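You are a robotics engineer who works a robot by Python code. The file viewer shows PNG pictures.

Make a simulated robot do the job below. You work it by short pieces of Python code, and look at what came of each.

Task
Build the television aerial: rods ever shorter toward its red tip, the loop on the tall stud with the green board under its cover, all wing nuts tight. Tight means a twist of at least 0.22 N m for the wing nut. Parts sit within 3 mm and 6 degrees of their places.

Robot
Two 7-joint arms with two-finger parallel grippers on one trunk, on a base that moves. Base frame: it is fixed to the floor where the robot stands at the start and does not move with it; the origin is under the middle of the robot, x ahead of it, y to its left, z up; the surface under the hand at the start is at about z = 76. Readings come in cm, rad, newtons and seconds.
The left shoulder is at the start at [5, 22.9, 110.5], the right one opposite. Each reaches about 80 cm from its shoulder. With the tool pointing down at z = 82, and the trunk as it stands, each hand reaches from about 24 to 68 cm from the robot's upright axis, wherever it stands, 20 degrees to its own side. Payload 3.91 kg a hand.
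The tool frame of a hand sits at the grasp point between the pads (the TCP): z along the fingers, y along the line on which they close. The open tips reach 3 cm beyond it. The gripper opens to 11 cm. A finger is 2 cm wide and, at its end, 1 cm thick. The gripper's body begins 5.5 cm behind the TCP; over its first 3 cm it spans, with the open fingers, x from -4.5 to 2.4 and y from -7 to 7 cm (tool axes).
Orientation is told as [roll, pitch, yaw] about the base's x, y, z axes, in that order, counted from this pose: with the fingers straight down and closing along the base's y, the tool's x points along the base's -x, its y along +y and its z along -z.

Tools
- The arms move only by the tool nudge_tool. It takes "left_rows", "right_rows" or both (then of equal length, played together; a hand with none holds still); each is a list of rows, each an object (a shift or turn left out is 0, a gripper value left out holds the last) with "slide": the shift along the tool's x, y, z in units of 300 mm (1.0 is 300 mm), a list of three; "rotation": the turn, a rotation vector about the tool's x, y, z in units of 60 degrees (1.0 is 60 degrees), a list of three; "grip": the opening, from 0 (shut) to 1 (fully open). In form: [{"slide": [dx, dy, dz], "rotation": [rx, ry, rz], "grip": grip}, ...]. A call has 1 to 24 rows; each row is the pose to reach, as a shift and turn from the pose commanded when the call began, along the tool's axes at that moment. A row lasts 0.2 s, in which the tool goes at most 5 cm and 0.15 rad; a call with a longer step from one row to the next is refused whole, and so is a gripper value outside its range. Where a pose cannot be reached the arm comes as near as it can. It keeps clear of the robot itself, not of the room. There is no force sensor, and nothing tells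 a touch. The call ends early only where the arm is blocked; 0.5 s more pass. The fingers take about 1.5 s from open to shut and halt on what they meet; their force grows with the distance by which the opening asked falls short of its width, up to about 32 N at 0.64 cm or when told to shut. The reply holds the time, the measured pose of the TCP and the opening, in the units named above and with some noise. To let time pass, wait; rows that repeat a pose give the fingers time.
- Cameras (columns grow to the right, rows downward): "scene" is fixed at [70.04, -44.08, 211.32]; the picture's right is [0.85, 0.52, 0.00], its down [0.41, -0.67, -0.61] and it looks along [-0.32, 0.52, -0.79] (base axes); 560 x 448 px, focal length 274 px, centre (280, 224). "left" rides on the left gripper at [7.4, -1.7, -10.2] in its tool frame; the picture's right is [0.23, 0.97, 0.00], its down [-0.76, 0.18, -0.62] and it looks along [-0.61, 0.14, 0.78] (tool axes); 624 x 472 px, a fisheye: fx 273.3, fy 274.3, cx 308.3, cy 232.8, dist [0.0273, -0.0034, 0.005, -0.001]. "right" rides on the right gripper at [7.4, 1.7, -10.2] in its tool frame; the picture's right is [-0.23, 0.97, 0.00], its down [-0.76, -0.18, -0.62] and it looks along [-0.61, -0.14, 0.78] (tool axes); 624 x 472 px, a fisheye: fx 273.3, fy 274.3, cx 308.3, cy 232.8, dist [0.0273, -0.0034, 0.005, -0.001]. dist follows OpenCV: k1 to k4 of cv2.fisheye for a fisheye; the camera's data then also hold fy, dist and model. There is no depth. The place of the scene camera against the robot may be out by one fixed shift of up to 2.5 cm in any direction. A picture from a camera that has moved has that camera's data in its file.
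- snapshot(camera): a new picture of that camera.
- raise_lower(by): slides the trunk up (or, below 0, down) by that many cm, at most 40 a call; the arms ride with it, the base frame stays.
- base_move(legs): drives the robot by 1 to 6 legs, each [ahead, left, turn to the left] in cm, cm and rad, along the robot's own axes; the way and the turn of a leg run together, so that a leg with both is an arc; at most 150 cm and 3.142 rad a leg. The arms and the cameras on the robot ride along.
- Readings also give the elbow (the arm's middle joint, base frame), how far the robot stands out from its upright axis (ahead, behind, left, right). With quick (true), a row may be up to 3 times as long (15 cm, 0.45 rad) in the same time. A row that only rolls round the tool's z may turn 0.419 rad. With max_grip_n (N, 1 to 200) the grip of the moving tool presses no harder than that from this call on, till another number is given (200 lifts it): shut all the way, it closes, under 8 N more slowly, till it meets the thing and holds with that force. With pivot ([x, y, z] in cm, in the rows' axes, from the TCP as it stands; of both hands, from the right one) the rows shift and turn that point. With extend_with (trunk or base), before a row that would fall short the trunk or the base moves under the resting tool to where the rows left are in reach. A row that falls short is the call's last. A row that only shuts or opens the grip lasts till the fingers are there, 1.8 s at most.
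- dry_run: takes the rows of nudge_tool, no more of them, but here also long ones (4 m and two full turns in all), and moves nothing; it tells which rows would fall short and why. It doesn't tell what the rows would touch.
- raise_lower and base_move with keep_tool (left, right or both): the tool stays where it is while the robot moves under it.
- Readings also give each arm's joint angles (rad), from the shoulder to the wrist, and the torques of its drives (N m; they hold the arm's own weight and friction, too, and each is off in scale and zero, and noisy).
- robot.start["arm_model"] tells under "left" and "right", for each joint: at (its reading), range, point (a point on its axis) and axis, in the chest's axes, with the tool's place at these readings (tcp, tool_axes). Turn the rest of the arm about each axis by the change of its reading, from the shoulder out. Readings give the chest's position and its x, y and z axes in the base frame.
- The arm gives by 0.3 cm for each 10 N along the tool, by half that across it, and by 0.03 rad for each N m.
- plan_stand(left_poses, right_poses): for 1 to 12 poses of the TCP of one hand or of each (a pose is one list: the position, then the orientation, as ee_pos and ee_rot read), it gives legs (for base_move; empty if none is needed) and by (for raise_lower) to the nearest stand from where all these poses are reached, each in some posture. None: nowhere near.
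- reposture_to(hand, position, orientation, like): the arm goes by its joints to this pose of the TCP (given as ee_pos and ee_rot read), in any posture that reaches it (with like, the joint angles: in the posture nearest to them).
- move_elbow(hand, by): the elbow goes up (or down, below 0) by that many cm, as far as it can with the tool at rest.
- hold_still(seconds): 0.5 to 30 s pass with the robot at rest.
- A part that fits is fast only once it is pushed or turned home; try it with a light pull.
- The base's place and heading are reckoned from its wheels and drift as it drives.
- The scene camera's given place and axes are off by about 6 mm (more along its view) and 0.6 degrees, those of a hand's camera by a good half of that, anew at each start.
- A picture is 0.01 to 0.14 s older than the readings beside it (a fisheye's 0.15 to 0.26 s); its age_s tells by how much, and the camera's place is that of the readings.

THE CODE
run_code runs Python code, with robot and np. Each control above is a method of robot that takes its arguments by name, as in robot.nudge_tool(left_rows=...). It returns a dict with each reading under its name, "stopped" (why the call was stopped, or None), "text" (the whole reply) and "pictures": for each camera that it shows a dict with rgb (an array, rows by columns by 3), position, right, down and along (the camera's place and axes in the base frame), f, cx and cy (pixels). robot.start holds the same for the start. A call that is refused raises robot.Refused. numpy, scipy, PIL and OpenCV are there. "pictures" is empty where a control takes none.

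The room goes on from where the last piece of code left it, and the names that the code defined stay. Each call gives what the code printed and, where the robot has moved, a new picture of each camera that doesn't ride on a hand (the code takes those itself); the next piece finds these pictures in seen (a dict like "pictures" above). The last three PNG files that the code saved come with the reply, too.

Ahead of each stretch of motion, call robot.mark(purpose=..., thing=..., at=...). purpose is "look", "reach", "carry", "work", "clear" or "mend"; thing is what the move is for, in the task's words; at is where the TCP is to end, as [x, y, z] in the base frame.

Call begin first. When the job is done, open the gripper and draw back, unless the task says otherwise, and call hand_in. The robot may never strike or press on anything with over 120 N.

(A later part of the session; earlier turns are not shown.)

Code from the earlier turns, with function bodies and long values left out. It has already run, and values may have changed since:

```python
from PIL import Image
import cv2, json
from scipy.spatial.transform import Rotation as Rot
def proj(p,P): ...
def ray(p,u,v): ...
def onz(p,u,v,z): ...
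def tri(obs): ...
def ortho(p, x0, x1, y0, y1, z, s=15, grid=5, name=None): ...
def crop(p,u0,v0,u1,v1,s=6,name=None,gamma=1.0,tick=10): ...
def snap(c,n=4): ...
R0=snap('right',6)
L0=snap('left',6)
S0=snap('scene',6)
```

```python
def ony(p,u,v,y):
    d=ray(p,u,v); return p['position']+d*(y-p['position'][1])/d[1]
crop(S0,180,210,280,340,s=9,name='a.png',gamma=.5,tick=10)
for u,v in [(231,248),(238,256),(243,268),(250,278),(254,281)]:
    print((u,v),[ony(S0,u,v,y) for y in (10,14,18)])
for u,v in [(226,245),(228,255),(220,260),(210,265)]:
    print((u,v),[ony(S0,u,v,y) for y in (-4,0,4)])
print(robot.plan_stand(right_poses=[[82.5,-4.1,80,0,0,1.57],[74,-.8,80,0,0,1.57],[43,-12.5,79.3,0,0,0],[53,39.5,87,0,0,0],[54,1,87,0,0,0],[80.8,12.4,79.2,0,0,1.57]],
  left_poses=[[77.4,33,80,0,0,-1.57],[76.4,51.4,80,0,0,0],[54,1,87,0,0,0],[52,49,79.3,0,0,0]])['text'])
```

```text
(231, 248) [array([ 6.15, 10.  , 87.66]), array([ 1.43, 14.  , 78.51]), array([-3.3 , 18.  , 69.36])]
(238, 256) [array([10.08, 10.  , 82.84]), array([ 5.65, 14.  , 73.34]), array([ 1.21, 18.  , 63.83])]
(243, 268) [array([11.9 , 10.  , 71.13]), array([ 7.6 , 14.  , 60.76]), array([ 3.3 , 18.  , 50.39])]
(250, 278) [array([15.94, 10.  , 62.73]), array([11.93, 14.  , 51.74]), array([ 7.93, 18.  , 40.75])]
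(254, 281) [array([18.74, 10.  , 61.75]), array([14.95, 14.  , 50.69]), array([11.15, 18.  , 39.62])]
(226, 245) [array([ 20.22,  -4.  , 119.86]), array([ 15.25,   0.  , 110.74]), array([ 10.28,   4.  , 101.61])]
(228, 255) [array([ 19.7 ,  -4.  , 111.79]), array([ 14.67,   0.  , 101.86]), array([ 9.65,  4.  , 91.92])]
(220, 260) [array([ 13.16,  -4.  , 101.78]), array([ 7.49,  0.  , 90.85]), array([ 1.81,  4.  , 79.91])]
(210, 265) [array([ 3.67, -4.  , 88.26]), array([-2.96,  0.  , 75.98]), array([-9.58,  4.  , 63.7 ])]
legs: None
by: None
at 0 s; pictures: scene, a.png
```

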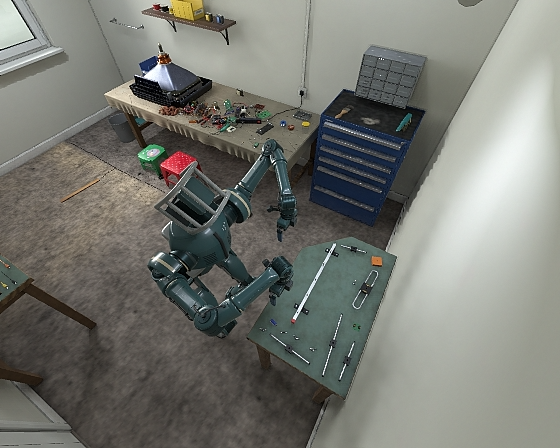

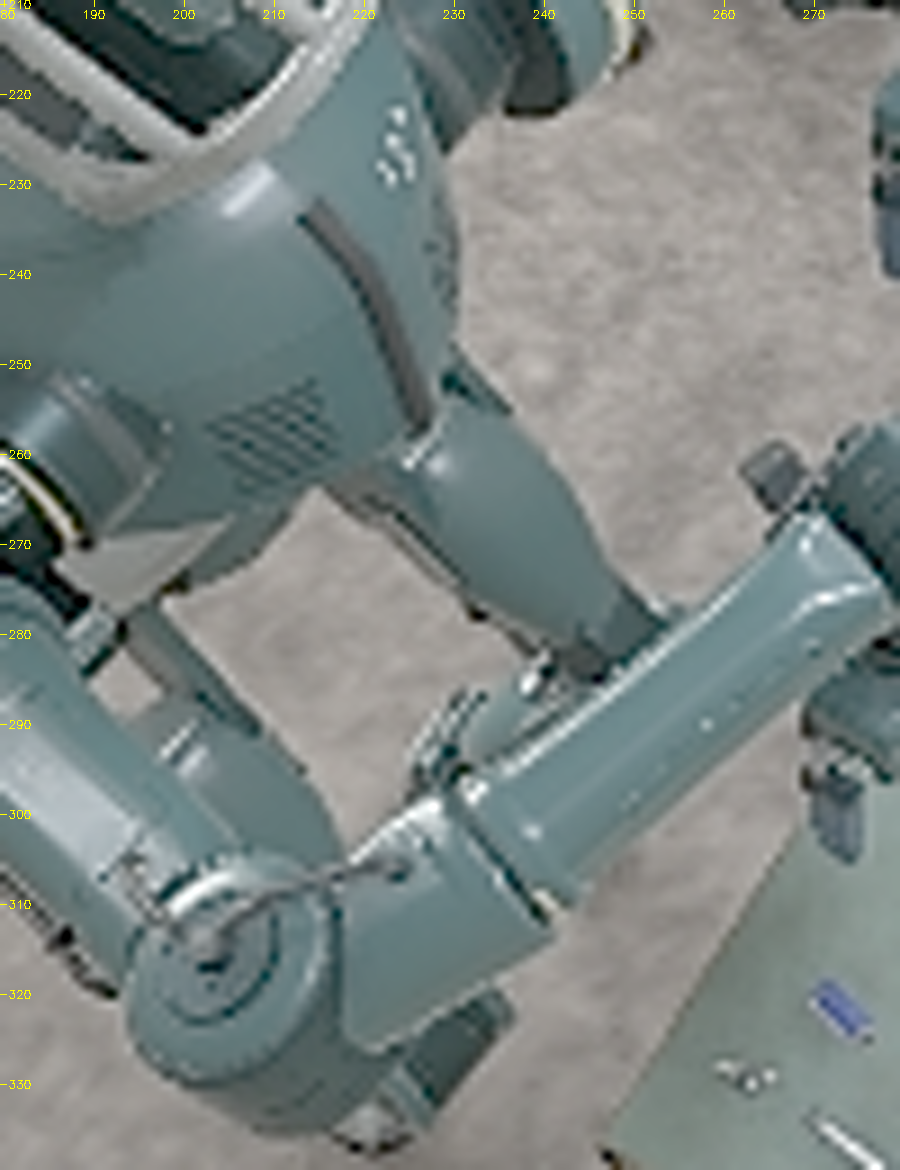

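```python
AM=robot.start['arm_model']
R0T=np.diag([-1.,1,-1])
def rpy2R(r): return Rot.from_euler('xyz',r).as_matrix()@R0T
def R2rpy(R): return Rot.from_matrix(R@R0T.T).as_euler('xyz')
def fk(h,q,full=False):
    m=AM[h];R=np.eye(3);t=np.zeros(3);pts=[];axs=[]
    for i in range(7):
        a=np.array(m['axis'][i]);p=np.array(m['point'][i])
        pts.append(R@p+t);axs.append(R@a)
        Ri=Rot.from_rotvec(a/np.linalg.norm(a)*(q[i]-m['at'][i])).as_matrix()
        t=R@(p-Ri@p)+t;R=R@Ri
    P=R@np.array(m['tcp'])+t;Rt=R@np.array(m['tool_axes']).T
    return (P,Rt,np.array(pts),np.array(axs)) if full else (P,Rt)
for h in('left','right'):
    P,Rt,pts,ax=fk(h,robot.start[h+'_joint angles'],True)
    print(P,np.linalg.norm(pts[3]-pts[1]),np.linalg.norm(pts[5]-pts[3]))
tests={'C':('right',[82.5,-4.1,80,0,0,1.57]),'C-':('right',[82.5,-4.1,80,0,0,-1.57]),'board':('right',[80.8,12.4,79.2,0,0,1.57]),'loop':('left',[77.4,33,80,0,0,-1.57]),'cover':('left',[76.4,51.4,80,0,0,0]),
 'N1':('right',[43,-12.5,79.3,0,0,0]),'s5R':('right',[53,39.5,87,0,0,0]),'s1L':('left',[54,1,87,0,0,0])}
for k,(h,p) in tests.items():
    print(k,robot.plan_stand(**{h+'_poses':[p]})['text'].replace('\n',' '))
print(robot.plan_stand(right_poses=[tests[k][1] for k in('C','board')],left_poses=[tests[k][1] for k in('loop','cover')])['text'])
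print(robot.plan_stand(right_poses=[tests[k][1] for k in('C','board','N1')],left_poses=[tests[k][1] for k in('loop','cover')])['text'])
```

```text
[31.91 26.68 -5.83] 31.06228081791032 30.066943645370984
[46.19 -1.77 -4.91] 31.062866900665366 30.069923487332
C legs: [[15.0, 7.5, 0.0], [0.0, 0.0, 1.047]] by: 0.0
C- legs: [[15.0, 7.5, 0.0], [0.0, 0.0, 1.047]] by: 0.0
board legs: [[15.0, 7.5, 0.0], [0.0, 0.0, 1.047]] by: 0.0
loop legs: [[15.0, 7.5, 0.0], [0.0, 0.0, -0.524]] by: 0.0
cover legs: [[7.5, 30.0, 0.0], [0.0, 0.0, -1.047]] by: -10.0
N1 legs: [] by: 0.0
s5R legs: [[7.5, 37.5, 0.0]] by: 0.0
s1L legs: [[0.0, 0.0, -0.262]] by: 0.0
legs: None
by: None
legs: None
by: None
at 0 s; pictures: scene
```

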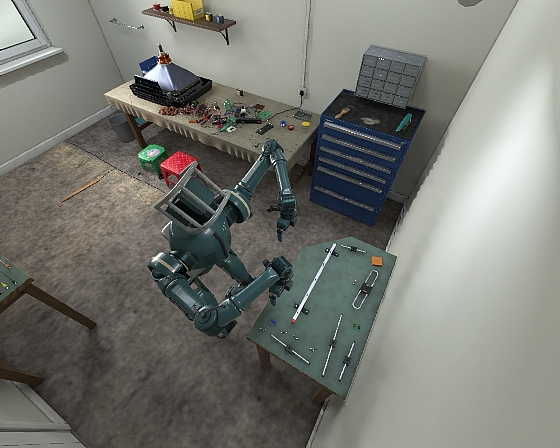

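```python
crop(L0,125,0,315,50,s=7,name='a.png',gamma=.5,tick=10)
crop(L0,90,55,360,150,s=5,name='b.png',gamma=.5,tick=10)
crop(S0,195,290,290,385,s=10,name='c.png',gamma=.5,tick=10)
```

```text
at 0 s; pictures: a.png, b.png, c.png
```

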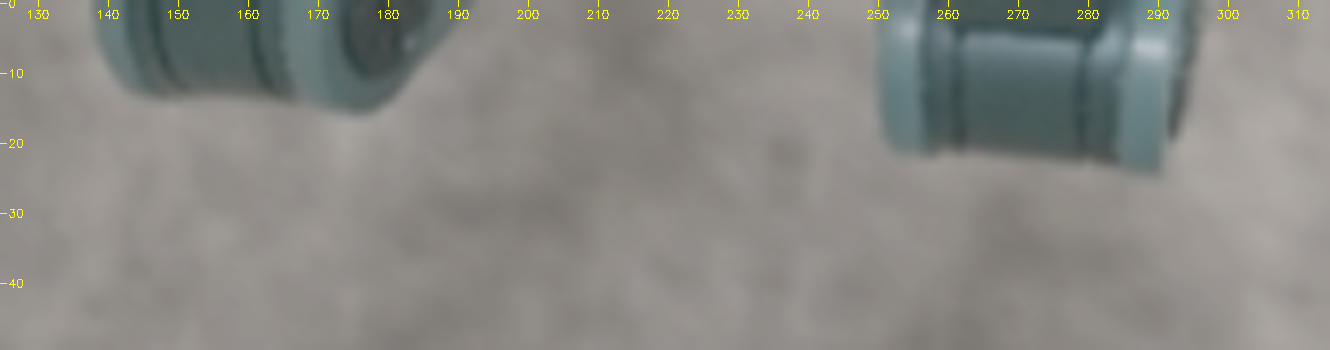

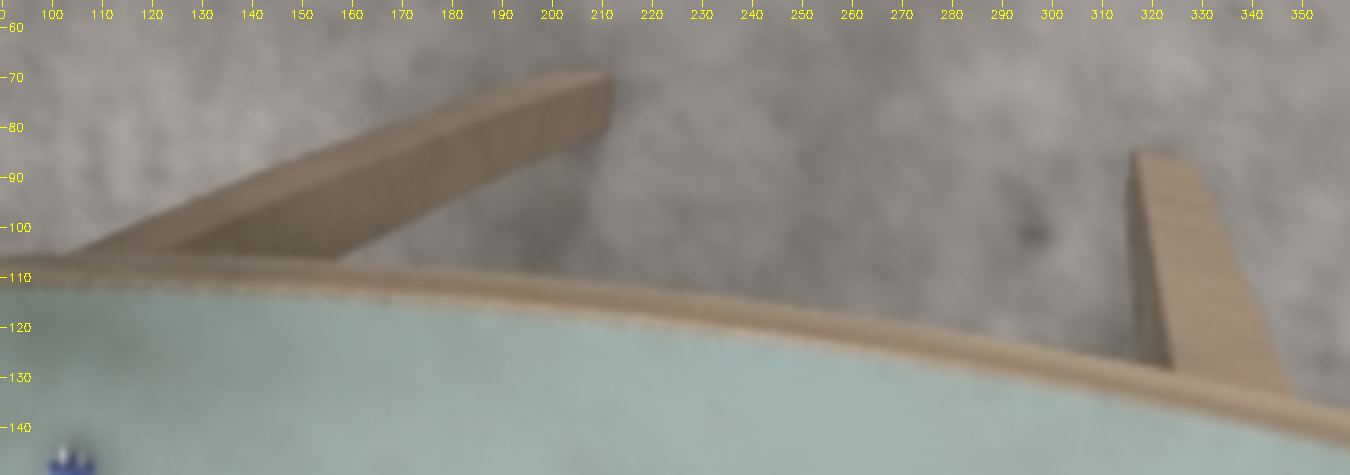

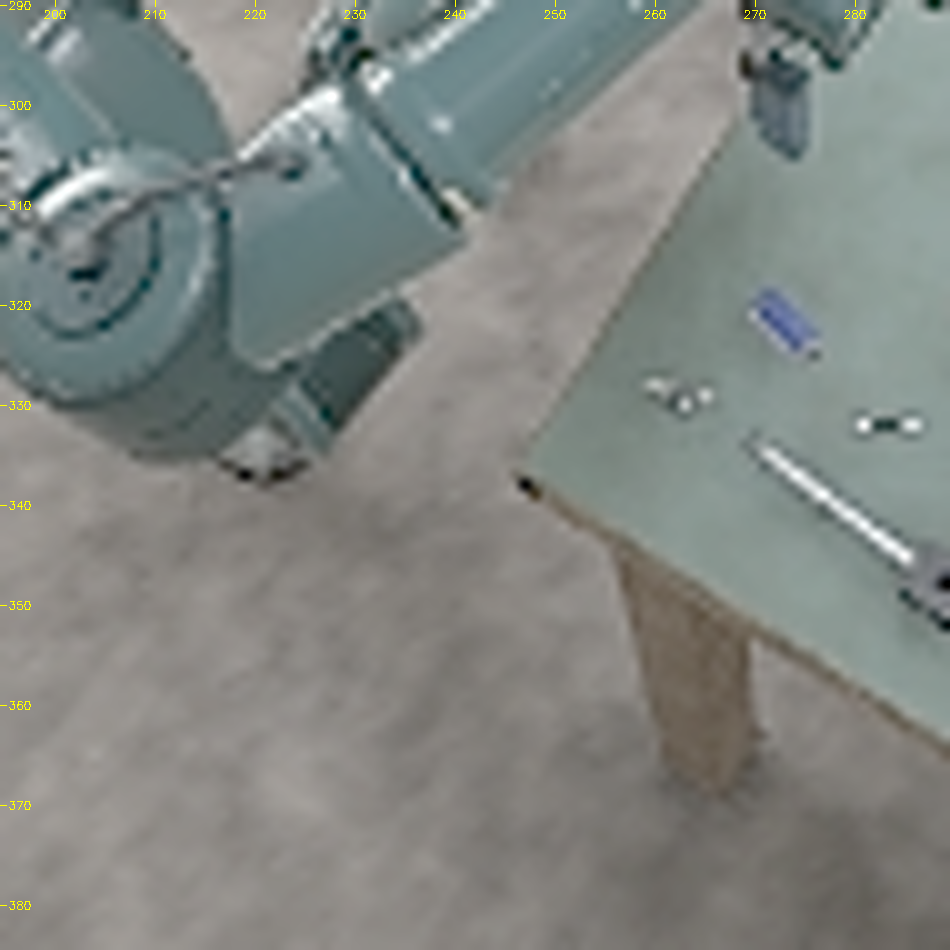

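```python
for z in (36,40,44):
    print(z,[onz(L0,u,v,z) for u,v in[(145,13),(177,15.5),(252,21.5),(290.5,24.3),(295,10)]])
print(tri([(L0,145,13),(S0,227.5,334.5)]),tri([(L0,177,15.5),(S0,236.5,323)]))
for u,v in[(212,69.5),(210,81),(200,69),(316.5,85),(328,87)]: print(onz(L0,u,v,0))
print(onz(R0,181,83,76),onz(R0,543,20,76))
```

```text
36 [array([ 19.74, -23.31,  36.  ]), array([ 20.55, -12.82,  36.  ]), array([20.67,  8.75, 36.  ]), array([19.77, 18.88, 36.  ]), array([15.67, 19.17, 36.  ])]
40 [array([ 19.98, -20.86,  40.  ]), array([ 20.75, -10.9 ,  40.  ]), array([20.87,  9.57, 40.  ]), array([20.01, 19.19, 40.  ]), array([16.12, 19.47, 40.  ])]
44 [array([ 20.22, -18.41,  44.  ]), array([20.95, -8.98, 44.  ]), array([21.06, 10.39, 44.  ]), array([20.25, 19.5 , 44.  ]), array([16.57, 19.76, 44.  ])]
(array([ 19.4 , -19.53,  42.74]), [array([-0.9, -2.7]), array([1.3, 0.4])]) (array([ 19.72, -10.89,  41.12]), [array([-1.3, -4. ]), array([1.8, 0.5])])
[ 40.4  -11.85   0.  ]
[ 45.36 -12.16   0.  ]
[ 40.7  -17.12  -0.  ]
[39.5  31.43  0.  ]
[39.2  36.12 -0.  ]
[ 38.27 -19.01  76.  ] [36.5  38.35 76.  ]
at 0 s; pictures: none, as the robot has not moved
```

```python
ps=[robot.snapshot(camera='right') for i in range(6)]
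print(ps[0]['text'])
for r in ps: p=r['pictures']['right'];print(np.round(p['position'],3).tolist(),np.round(p['along'],4).tolist(),p['age_s'],p['rgb'][200,300:303,0])
r=robot.dry_run(right_rows=[{'slide':[-.3,0,.3]}]);print(r['text'],r.keys())
```

```text
taken
[38.77, -0.11, 115.7] [0.6073, -0.1407, -0.7819] 0.185 [87 87 87]
[38.77, -0.11, 115.7] [0.6073, -0.1407, -0.7819] 0.185 [94 93 92]
[38.77, -0.11, 115.7] [0.6073, -0.1407, -0.7819] 0.185 [92 91 92]
[38.77, -0.11, 115.7] [0.6073, -0.1407, -0.7819] 0.185 [82 81 81]
[38.77, -0.11, 115.7] [0.6073, -0.1407, -0.7819] 0.185 [91 90 90]
[38.77, -0.11, 115.7] [0.6073, -0.1407, -0.7819] 0.185 [85 83 83]
every row is in reach dict_keys(['stopped', 'text', 'every row is in reach', 'pictures'])
at 0 s; pictures: scene
```

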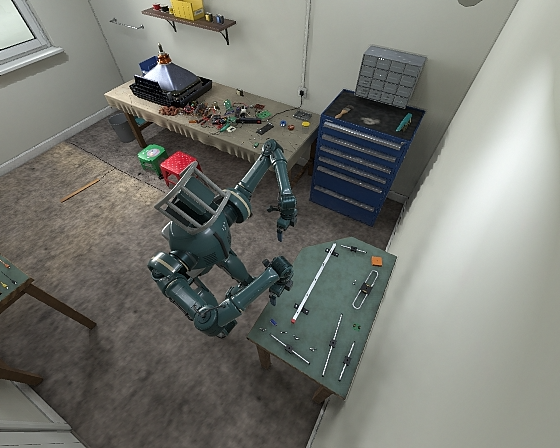

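```python
last=robot.start
def show(r):
    print({k:r[k] for k in r if k in('stopped','time_s','left_ee_pos','left_ee_rot','left_finger_gap','right_ee_pos','right_ee_rot','right_finger_gap','robot x, y, heading','chest position')})
robot.mark(purpose='reach',thing='aerial parts on the table',at=[68.2,7.8,105.5])
last=robot.base_move(legs=[[14,9.6,0]])
print(last['text'])
L1=snap('left');R1=snap('right')
ortho(R1,25,90,-35,60,76,s=13,name='o_r.png')
ortho(L1,25,90,-35,60,76,s=13,name='o_l.png')
Image.fromarray(L1['rgb']).resize((1248,944),Image.LANCZOS).save('l.png')
```

```text
time_s: 1.8
left_ee_pos: [46.06, 36.44, 104.69]
left_ee_rot: [-0.001, 0.0, -0.002]
left_finger_gap: 11.0
left_joint angles: [-0.23, 2.18, 0.524, 2.239, -0.96, 1.381, -2.302]
left_joint torques: [6.16, 6.78, 4.43, -3.19, 0.04, -0.04, 0.0]
left_elbow: [24.93, 57.6, 128.46]
right_ee_pos: [60.39, 7.93, 105.63]
right_ee_rot: [0.0, 0.001, 0.0]
right_finger_gap: 11.01
right_joint angles: [1.813, 0.253, -1.45, 1.447, -1.356, 1.775, -1.911]
right_joint torques: [19.71, 1.57, 7.14, -0.47, 0.14, -0.04, -0.13]
right_elbow: [48.59, -18.88, 118.25]
trunk travel left (down, up): [-32.5, 17.8]
robot x, y, heading: [14.38, 10.26, -0.001]
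stands out: [50.7, 29.5, 55.1, 34.9]
chest position: [14.0, 9.77, 110.48]
chest axes: [[1.0, -0.0007, -0.0003], [0.0007, 1.0, -0.0002], [0.0003, 0.0002, 1.0]]
at 2 s; pictures: scene, o_r.png, o_l.png, l.png
```

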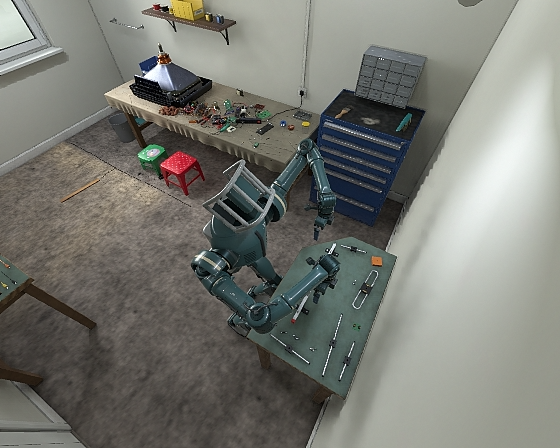

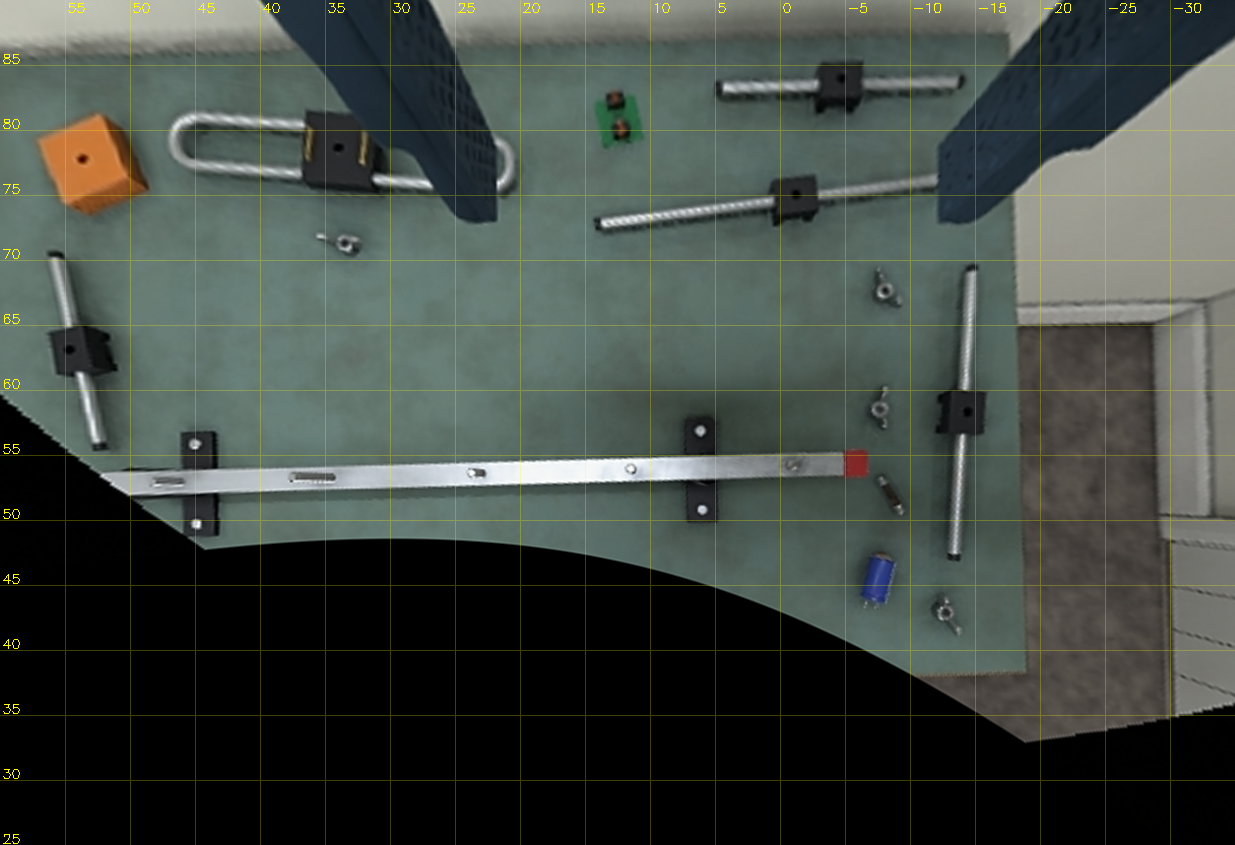

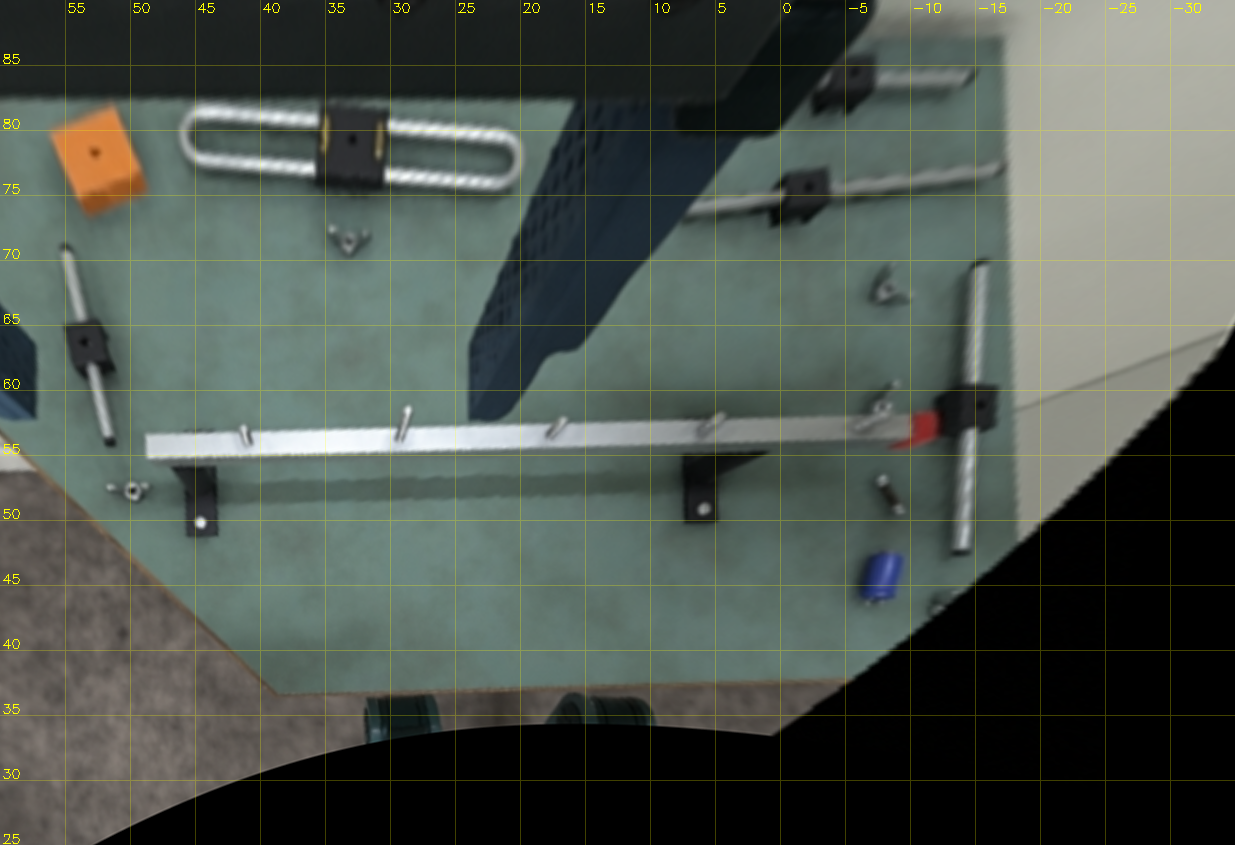

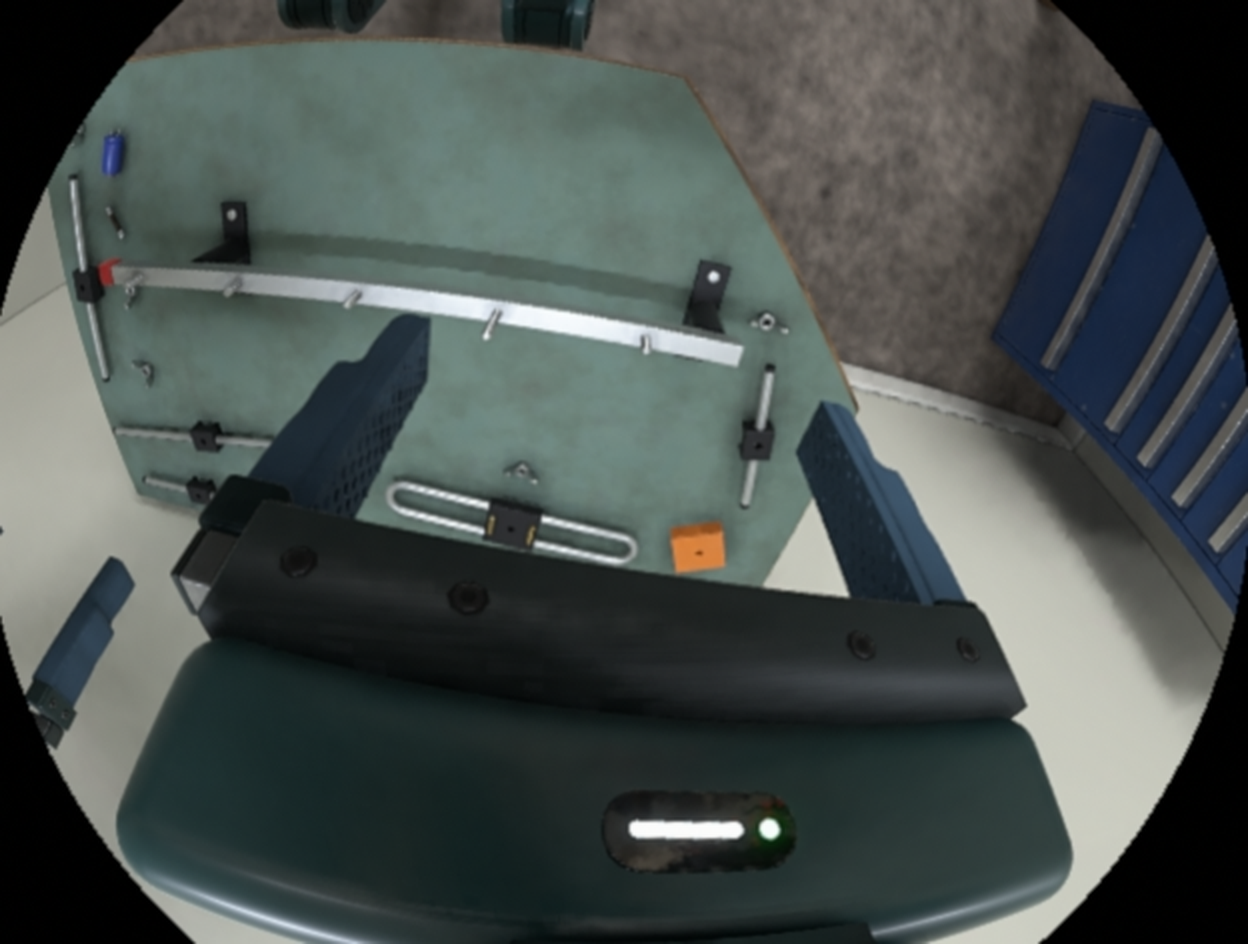

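```python
import time
last=robot.base_move(legs=[[8,0,0]])
print(last['text'])
L2=snap('left');R2=snap('right')
ortho(R2,45,90,-20,60,76,s=16,name='o_r.png')
ortho(L2,45,90,-20,60,76,s=16,name='o_l.png')
for p in (L0,L1,L2,R0,R1,R2): print(p['position'],np.round(p['along'],4).tolist())
```

```text
time_s: 5.0
left_ee_pos: [49.77, 36.52, 104.64]
left_ee_rot: [-0.001, 0.0, 0.0]
left_finger_gap: 11.0
left_joint angles: [-0.23, 2.182, 0.522, 2.239, -0.96, 1.381, -2.302]
left_joint torques: [5.67, 6.44, 4.66, -3.18, 0.15, -0.03, 0.0]
left_elbow: [28.65, 57.43, 128.32]
right_ee_pos: [64.12, 8.12, 105.69]
right_ee_rot: [0.0, 0.001, 0.0]
right_finger_gap: 11.01
right_joint angles: [1.813, 0.253, -1.45, 1.447, -1.356, 1.775, -1.911]
right_joint torques: [19.66, 1.18, 7.01, -0.48, 0.17, 0.0, -0.08]
right_elbow: [52.56, -18.88, 118.18]
trunk travel left (down, up): [-32.5, 17.8]
robot x, y, heading: [17.88, 9.74, 0.0]
stands out: [50.7, 29.5, 55.1, 34.9]
chest position: [17.82, 9.76, 110.46]
chest axes: [[1.0, 0.001, 0.0], [-0.001, 1.0, 0.0], [0.0, 0.0, 1.0]]
stopped in leg 1: the robot was blocked (the scanner: something stands in the base's way); the commanded pose is now the measured one
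[ 24.49  24.93 114.75] [0.6088, 0.1379, -0.7812]
[ 38.62  34.82 114.92] [0.6075, 0.1373, -0.7823]
[ 42.47  34.82 114.86] [0.6064, 0.14, -0.7827]
[ 38.77  -0.11 115.7 ] [0.6073, -0.1407, -0.7819]
[ 52.87   9.67 115.72] [0.6067, -0.1412, -0.7823]
[ 56.57   9.74 115.68] [0.6069, -0.141, -0.7821]
at 5 s; pictures: scene, o_r.png, o_l.png
```

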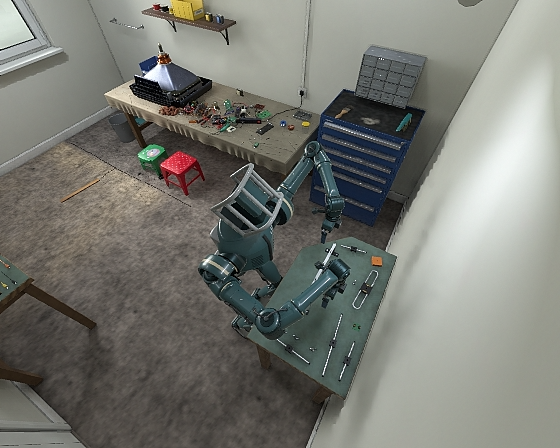

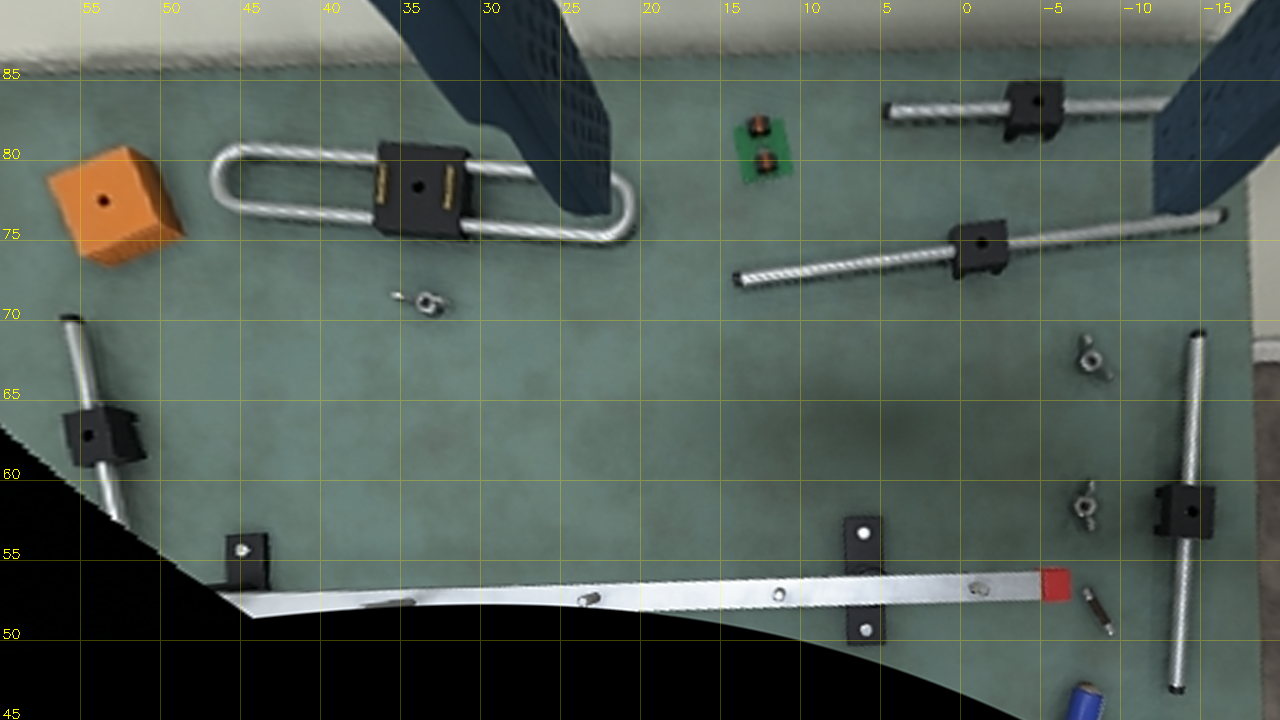

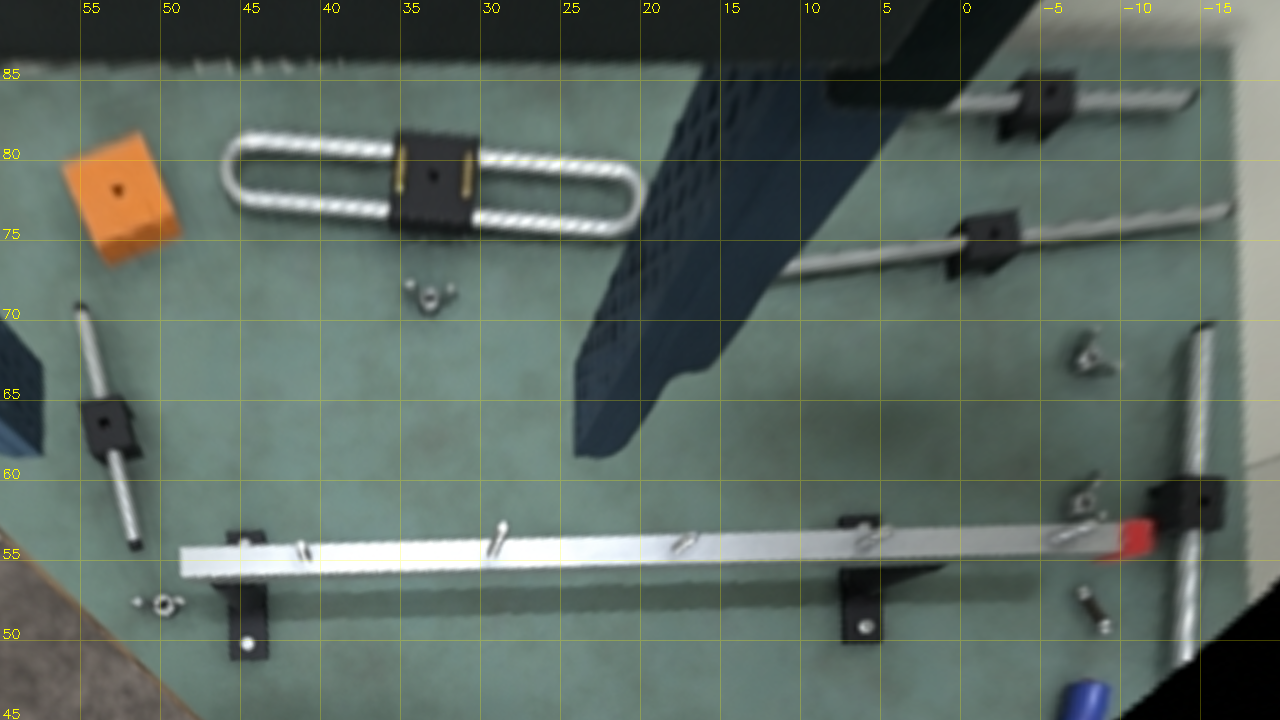

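```python
L2=snap('left',12);R2=snap('right',12)
def hp(im,s1=1.5,s2=14):
    g=np.log(im.astype(np.float32).mean(2)+5)
    return cv2.GaussianBlur(g,(0,0),s1)-cv2.GaussianBlur(g,(0,0),s2)
a=hp(ortho(R2,50,86,-18,55,76,s=14,grid=0));b=hp(ortho(L2,50,86,-18,55,76,s=14,grid=0))
Image.fromarray(np.clip(128+np.vstack([a,b])*2500,0,255).astype(np.uint8)).save('a.png')
Image.fromarray(R2['rgb']).resize((1248,944),Image.LANCZOS).save('r.png')
```

```text
at 5 s; pictures: a.png, r.png
```

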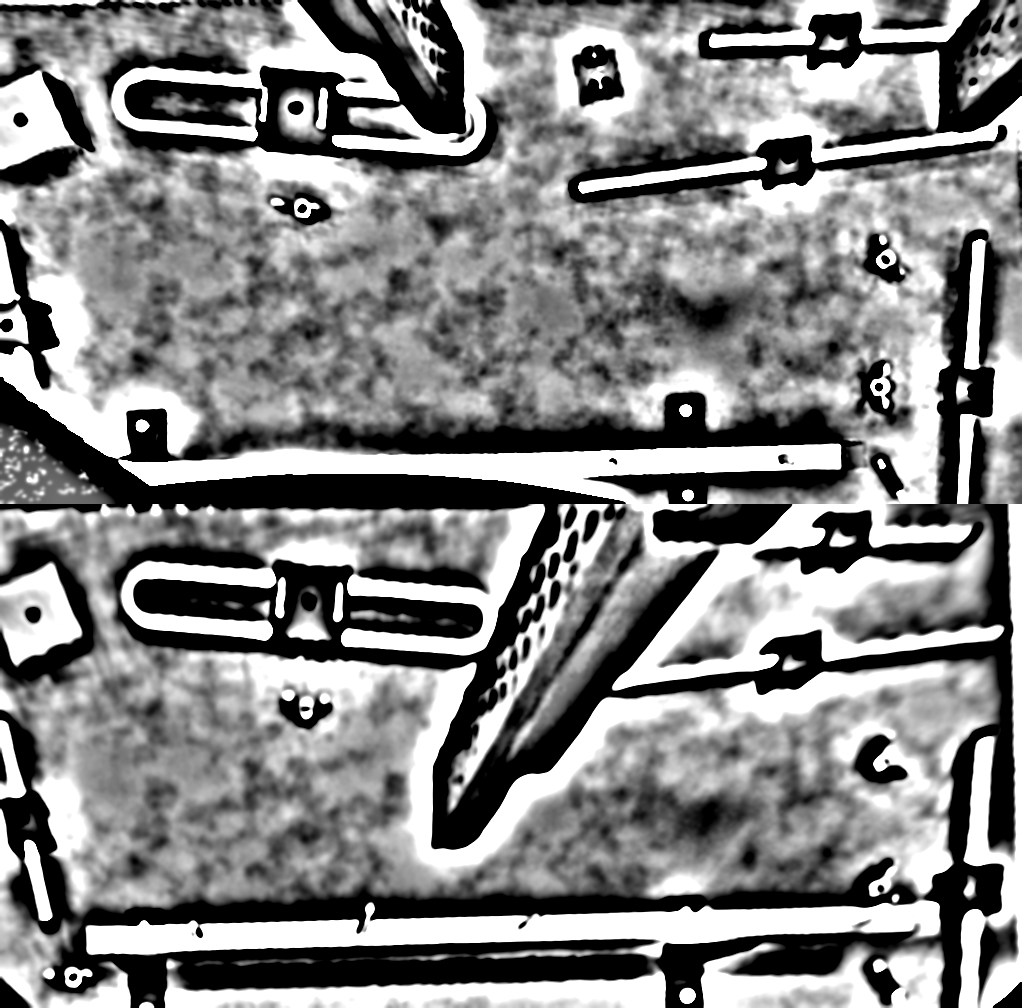

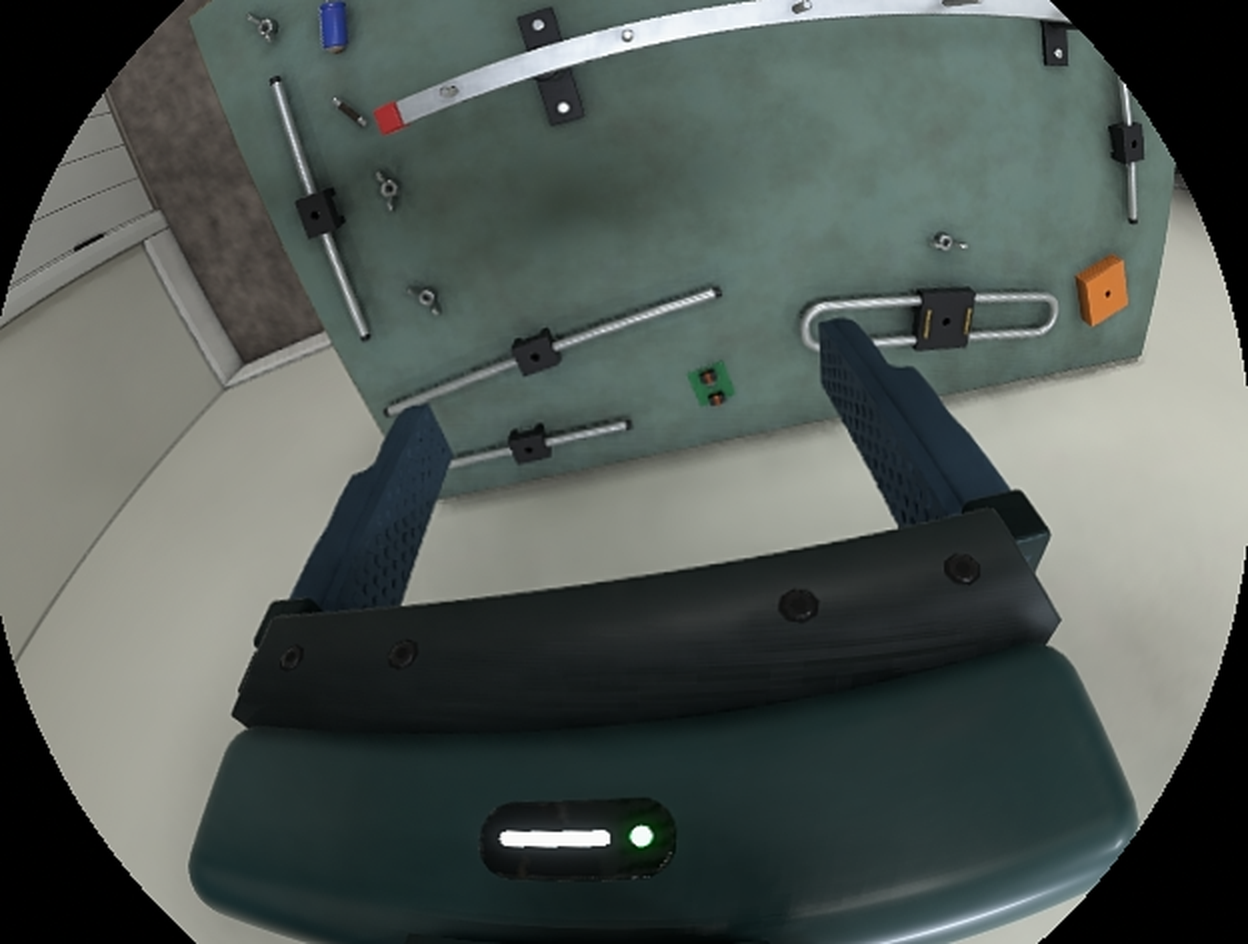

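```python
lib=r'''
import numpy as np, cv2
from PIL import Image
from scipy.spatial.transform import Rotation as Rot
from scipy.optimize import least_squares
from scipy.sparse import lil_matrix
def snap(c,n=10):
    acc=0
    for i in range(n):
        p=robot.snapshot(camera=c)['pictures'][c]; acc=acc+p['rgb'].astype(np.float32)
    p=dict(p);p['flt']=acc/n;p['rgb']=np.clip(p['flt']+.5,0,255).astype(np.uint8)
    return p
def camR(p):
    M=np.stack([p['right'],p['down'],p['along']],1);U,_,V=np.linalg.svd(M);return U@V
def setcam(p,t,R):
    p['position']=t;p['right']=R[:,0];p['down']=R[:,1];p['along']=R[:,2]
MX0,MX1,MY0,MY1,MS=34.,90.,-22.,62.,10
_ys=MY1-(np.arange(int((MY1-MY0)*MS))+.5)/MS;_xs=MX1-(np.arange(int((MX1-MX0)*MS))+.5)/MS
GY,GX=np.meshgrid(_ys,_xs)
def planez(x,y): return PL[0]+PL[1]*(x-60)+PL[2]*(y-20)
def tablemask(p):
    a=cv2.GaussianBlur(p.get('flt',p['rgb']).astype(np.float32),(0,0),.7)+1
    r,g,b=a[...,0],a[...,1],a[...,2]
    m=(g/r>1.10)&(g/r<1.42)&(g/b>1.0)&(g/b<1.2)&(g>52)
    lg=np.log(g);gr=np.hypot(cv2.Sobel(lg,cv2.CV_32F,1,0),cv2.Sobel(lg,cv2.CV_32F,0,1))/8
    m&=gr<0.022
    m[:2]=0;m[-2:]=0;m[:,:2]=0;m[:,-2:]=0
    return cv2.erode(m.astype(np.uint8),np.ones((5,5),np.uint8))
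def orth_hp(p):
    P=np.stack([GX,GY,planez(GX,GY)],-1);uv=proj(p,P).astype(np.float32)
    if 'mask' not in p: p['mask']=tablemask(p)
    g=np.log(p.get('flt',p['rgb']).astype(np.float32).mean(2)+2)
    d=P-p['position'];D=np.linalg.norm(d,axis=-1);res=D/273/np.sqrt(np.abs(d[...,2])/D)
    o=cv2.remap(g,uv[...,0],uv[...,1],cv2.INTER_LINEAR)
    m=cv2.remap(p['mask'],uv[...,0],uv[...,1],cv2.INTER_NEAREST).astype(np.float32)*((d@p['along'])/D>.4)
    m=m.astype(np.float32)
    nb=lambda s:cv2.GaussianBlur(o*m,(0,0),s)/(cv2.GaussianBlur(m,(0,0),s)+1e-4)
    h=np.clip((nb(1.3)-nb(6))*m,-.025,.025)
    return h,m,res
def matchpatch(ha,ma,hb,mb,r,c,w=20,S=6):
    # where patch of a at (r,c) lies in b
    A=ha[r-w:r+w,c-w:c+w];MA=ma[r-w:r+w,c-w:c+w]
    B=hb[r-w-S:r+w+S,c-w-S:c+w+S];MB=mb[r-w-S:r+w+S,c-w-S:c+w+S]
    cc=lambda X,Y:cv2.matchTemplate(np.ascontiguousarray(X,np.float32),np.ascontiguousarray(Y,np.float32),cv2.TM_CCORR)
    n=cc(MB,MA)
    if n[S,S]<.55*4*w*w: return None
    N=cc(B,A)/np.sqrt(np.maximum(cc(B*B,MA)*cc(MB,A*A),1e-12))
    i,j=np.unravel_index(N.argmax(),N.shape)
    if N[i,j]<.6 or min(i,j)==0 or max(i,j)==2*S: return None
    g=np.array([N[i+1,j]-N[i-1,j],N[i,j+1]-N[i,j-1]])/2
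    hxy=(N[i+1,j+1]-N[i+1,j-1]-N[i-1,j+1]+N[i-1,j-1])/4
    H=np.array([[N[i+1,j]-2*N[i,j]+N[i-1,j],hxy],[hxy,N[i,j+1]-2*N[i,j]+N[i,j-1]]])
    if np.linalg.eigvalsh(H).max()>-.008: return None
    d=-np.linalg.solve(H,g)
    return i-S+d[0],j-S+d[1],N[i,j]
def rc2w(r,c):
    x=MX1-(r)/MS;y=MY1-(c)/MS;return np.array([x,y,planez(x,y)])
'''
exec(lib)
PL=np.array([76.,0,0])
VIEWS=[]
def addview(p,hand,rd,stand,name):
    p=dict(p);p['hand']=hand;p['stand']=stand;p['name']=name
    p['gt']=np.array(p['position'],float);p['gR']=camR(p)
    if rd is not None:
        p['ee']=np.array(rd[hand+'_ee_pos']);p['eR']=rpy2R(rd[hand+'_ee_rot']);p['q']=np.array(rd[hand+'_joint angles']);p['chest']=np.array(rd['chest position']);p['gap']=rd[hand+'_finger_gap']
    VIEWS.append(p);return p
rd1={'left_ee_pos':[46.06,36.44,104.69],'left_ee_rot':[-0.001,0,-0.002],'right_ee_pos':[60.39,7.93,105.63],'right_ee_rot':[0,0.001,0],'left_joint angles':last['left_joint angles'],'right_joint angles':last['right_joint angles'],'chest position':[14,9.77,110.48],'left_finger_gap':11,'right_finger_gap':11}
L2=snap('left',16);R2=snap('right',16)
L0=addview(L0,'left',robot.start,0,'L0');R0=addview(R0,'right',robot.start,0,'R0')
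L1=addview(L1,'left',rd1,1,'L1');R1=addview(R1,'right',rd1,1,'R1')
L2=addview(L2,'left',last,2,'L2');R2=addview(R2,'right',last,2,'R2')
for p in VIEWS: print(p['name'],p['eR'].T@(p['gt']-p['ee']),np.round(Rot.from_matrix(p['eR'].T@p['gR']).as_rotvec(),4).tolist())
O=[orth_hp(p) for p in VIEWS]
im=np.vstack([np.hstack([O[i][0],O[i+1][0]]) for i in(0,2,4)]);mm=np.vstack([np.hstack([O[i][1],O[i+1][1]]) for i in(0,2,4)])
Image.fromarray((np.clip(128+im*5000,0,255)*mm).astype(np.uint8)).save('a.png')
```

```text
L0 [  7.44  -1.86 -10.11] [-0.5673, -0.453, 1.2874]
R0 [  7.5    1.77 -10.2 ] [-0.4803, -0.6029, 1.7236]
L1 [  7.44  -1.65 -10.23] [-0.5655, -0.4522, 1.2876]
R1 [  7.53   1.74 -10.08] [-0.4801, -0.6025, 1.7257]
L2 [  7.3   -1.71 -10.22] [-0.5663, -0.4502, 1.2881]
R2 [ 7.56  1.62 -9.98] [-0.4796, -0.6029, 1.7231]
at 5 s; pictures: a.png
```

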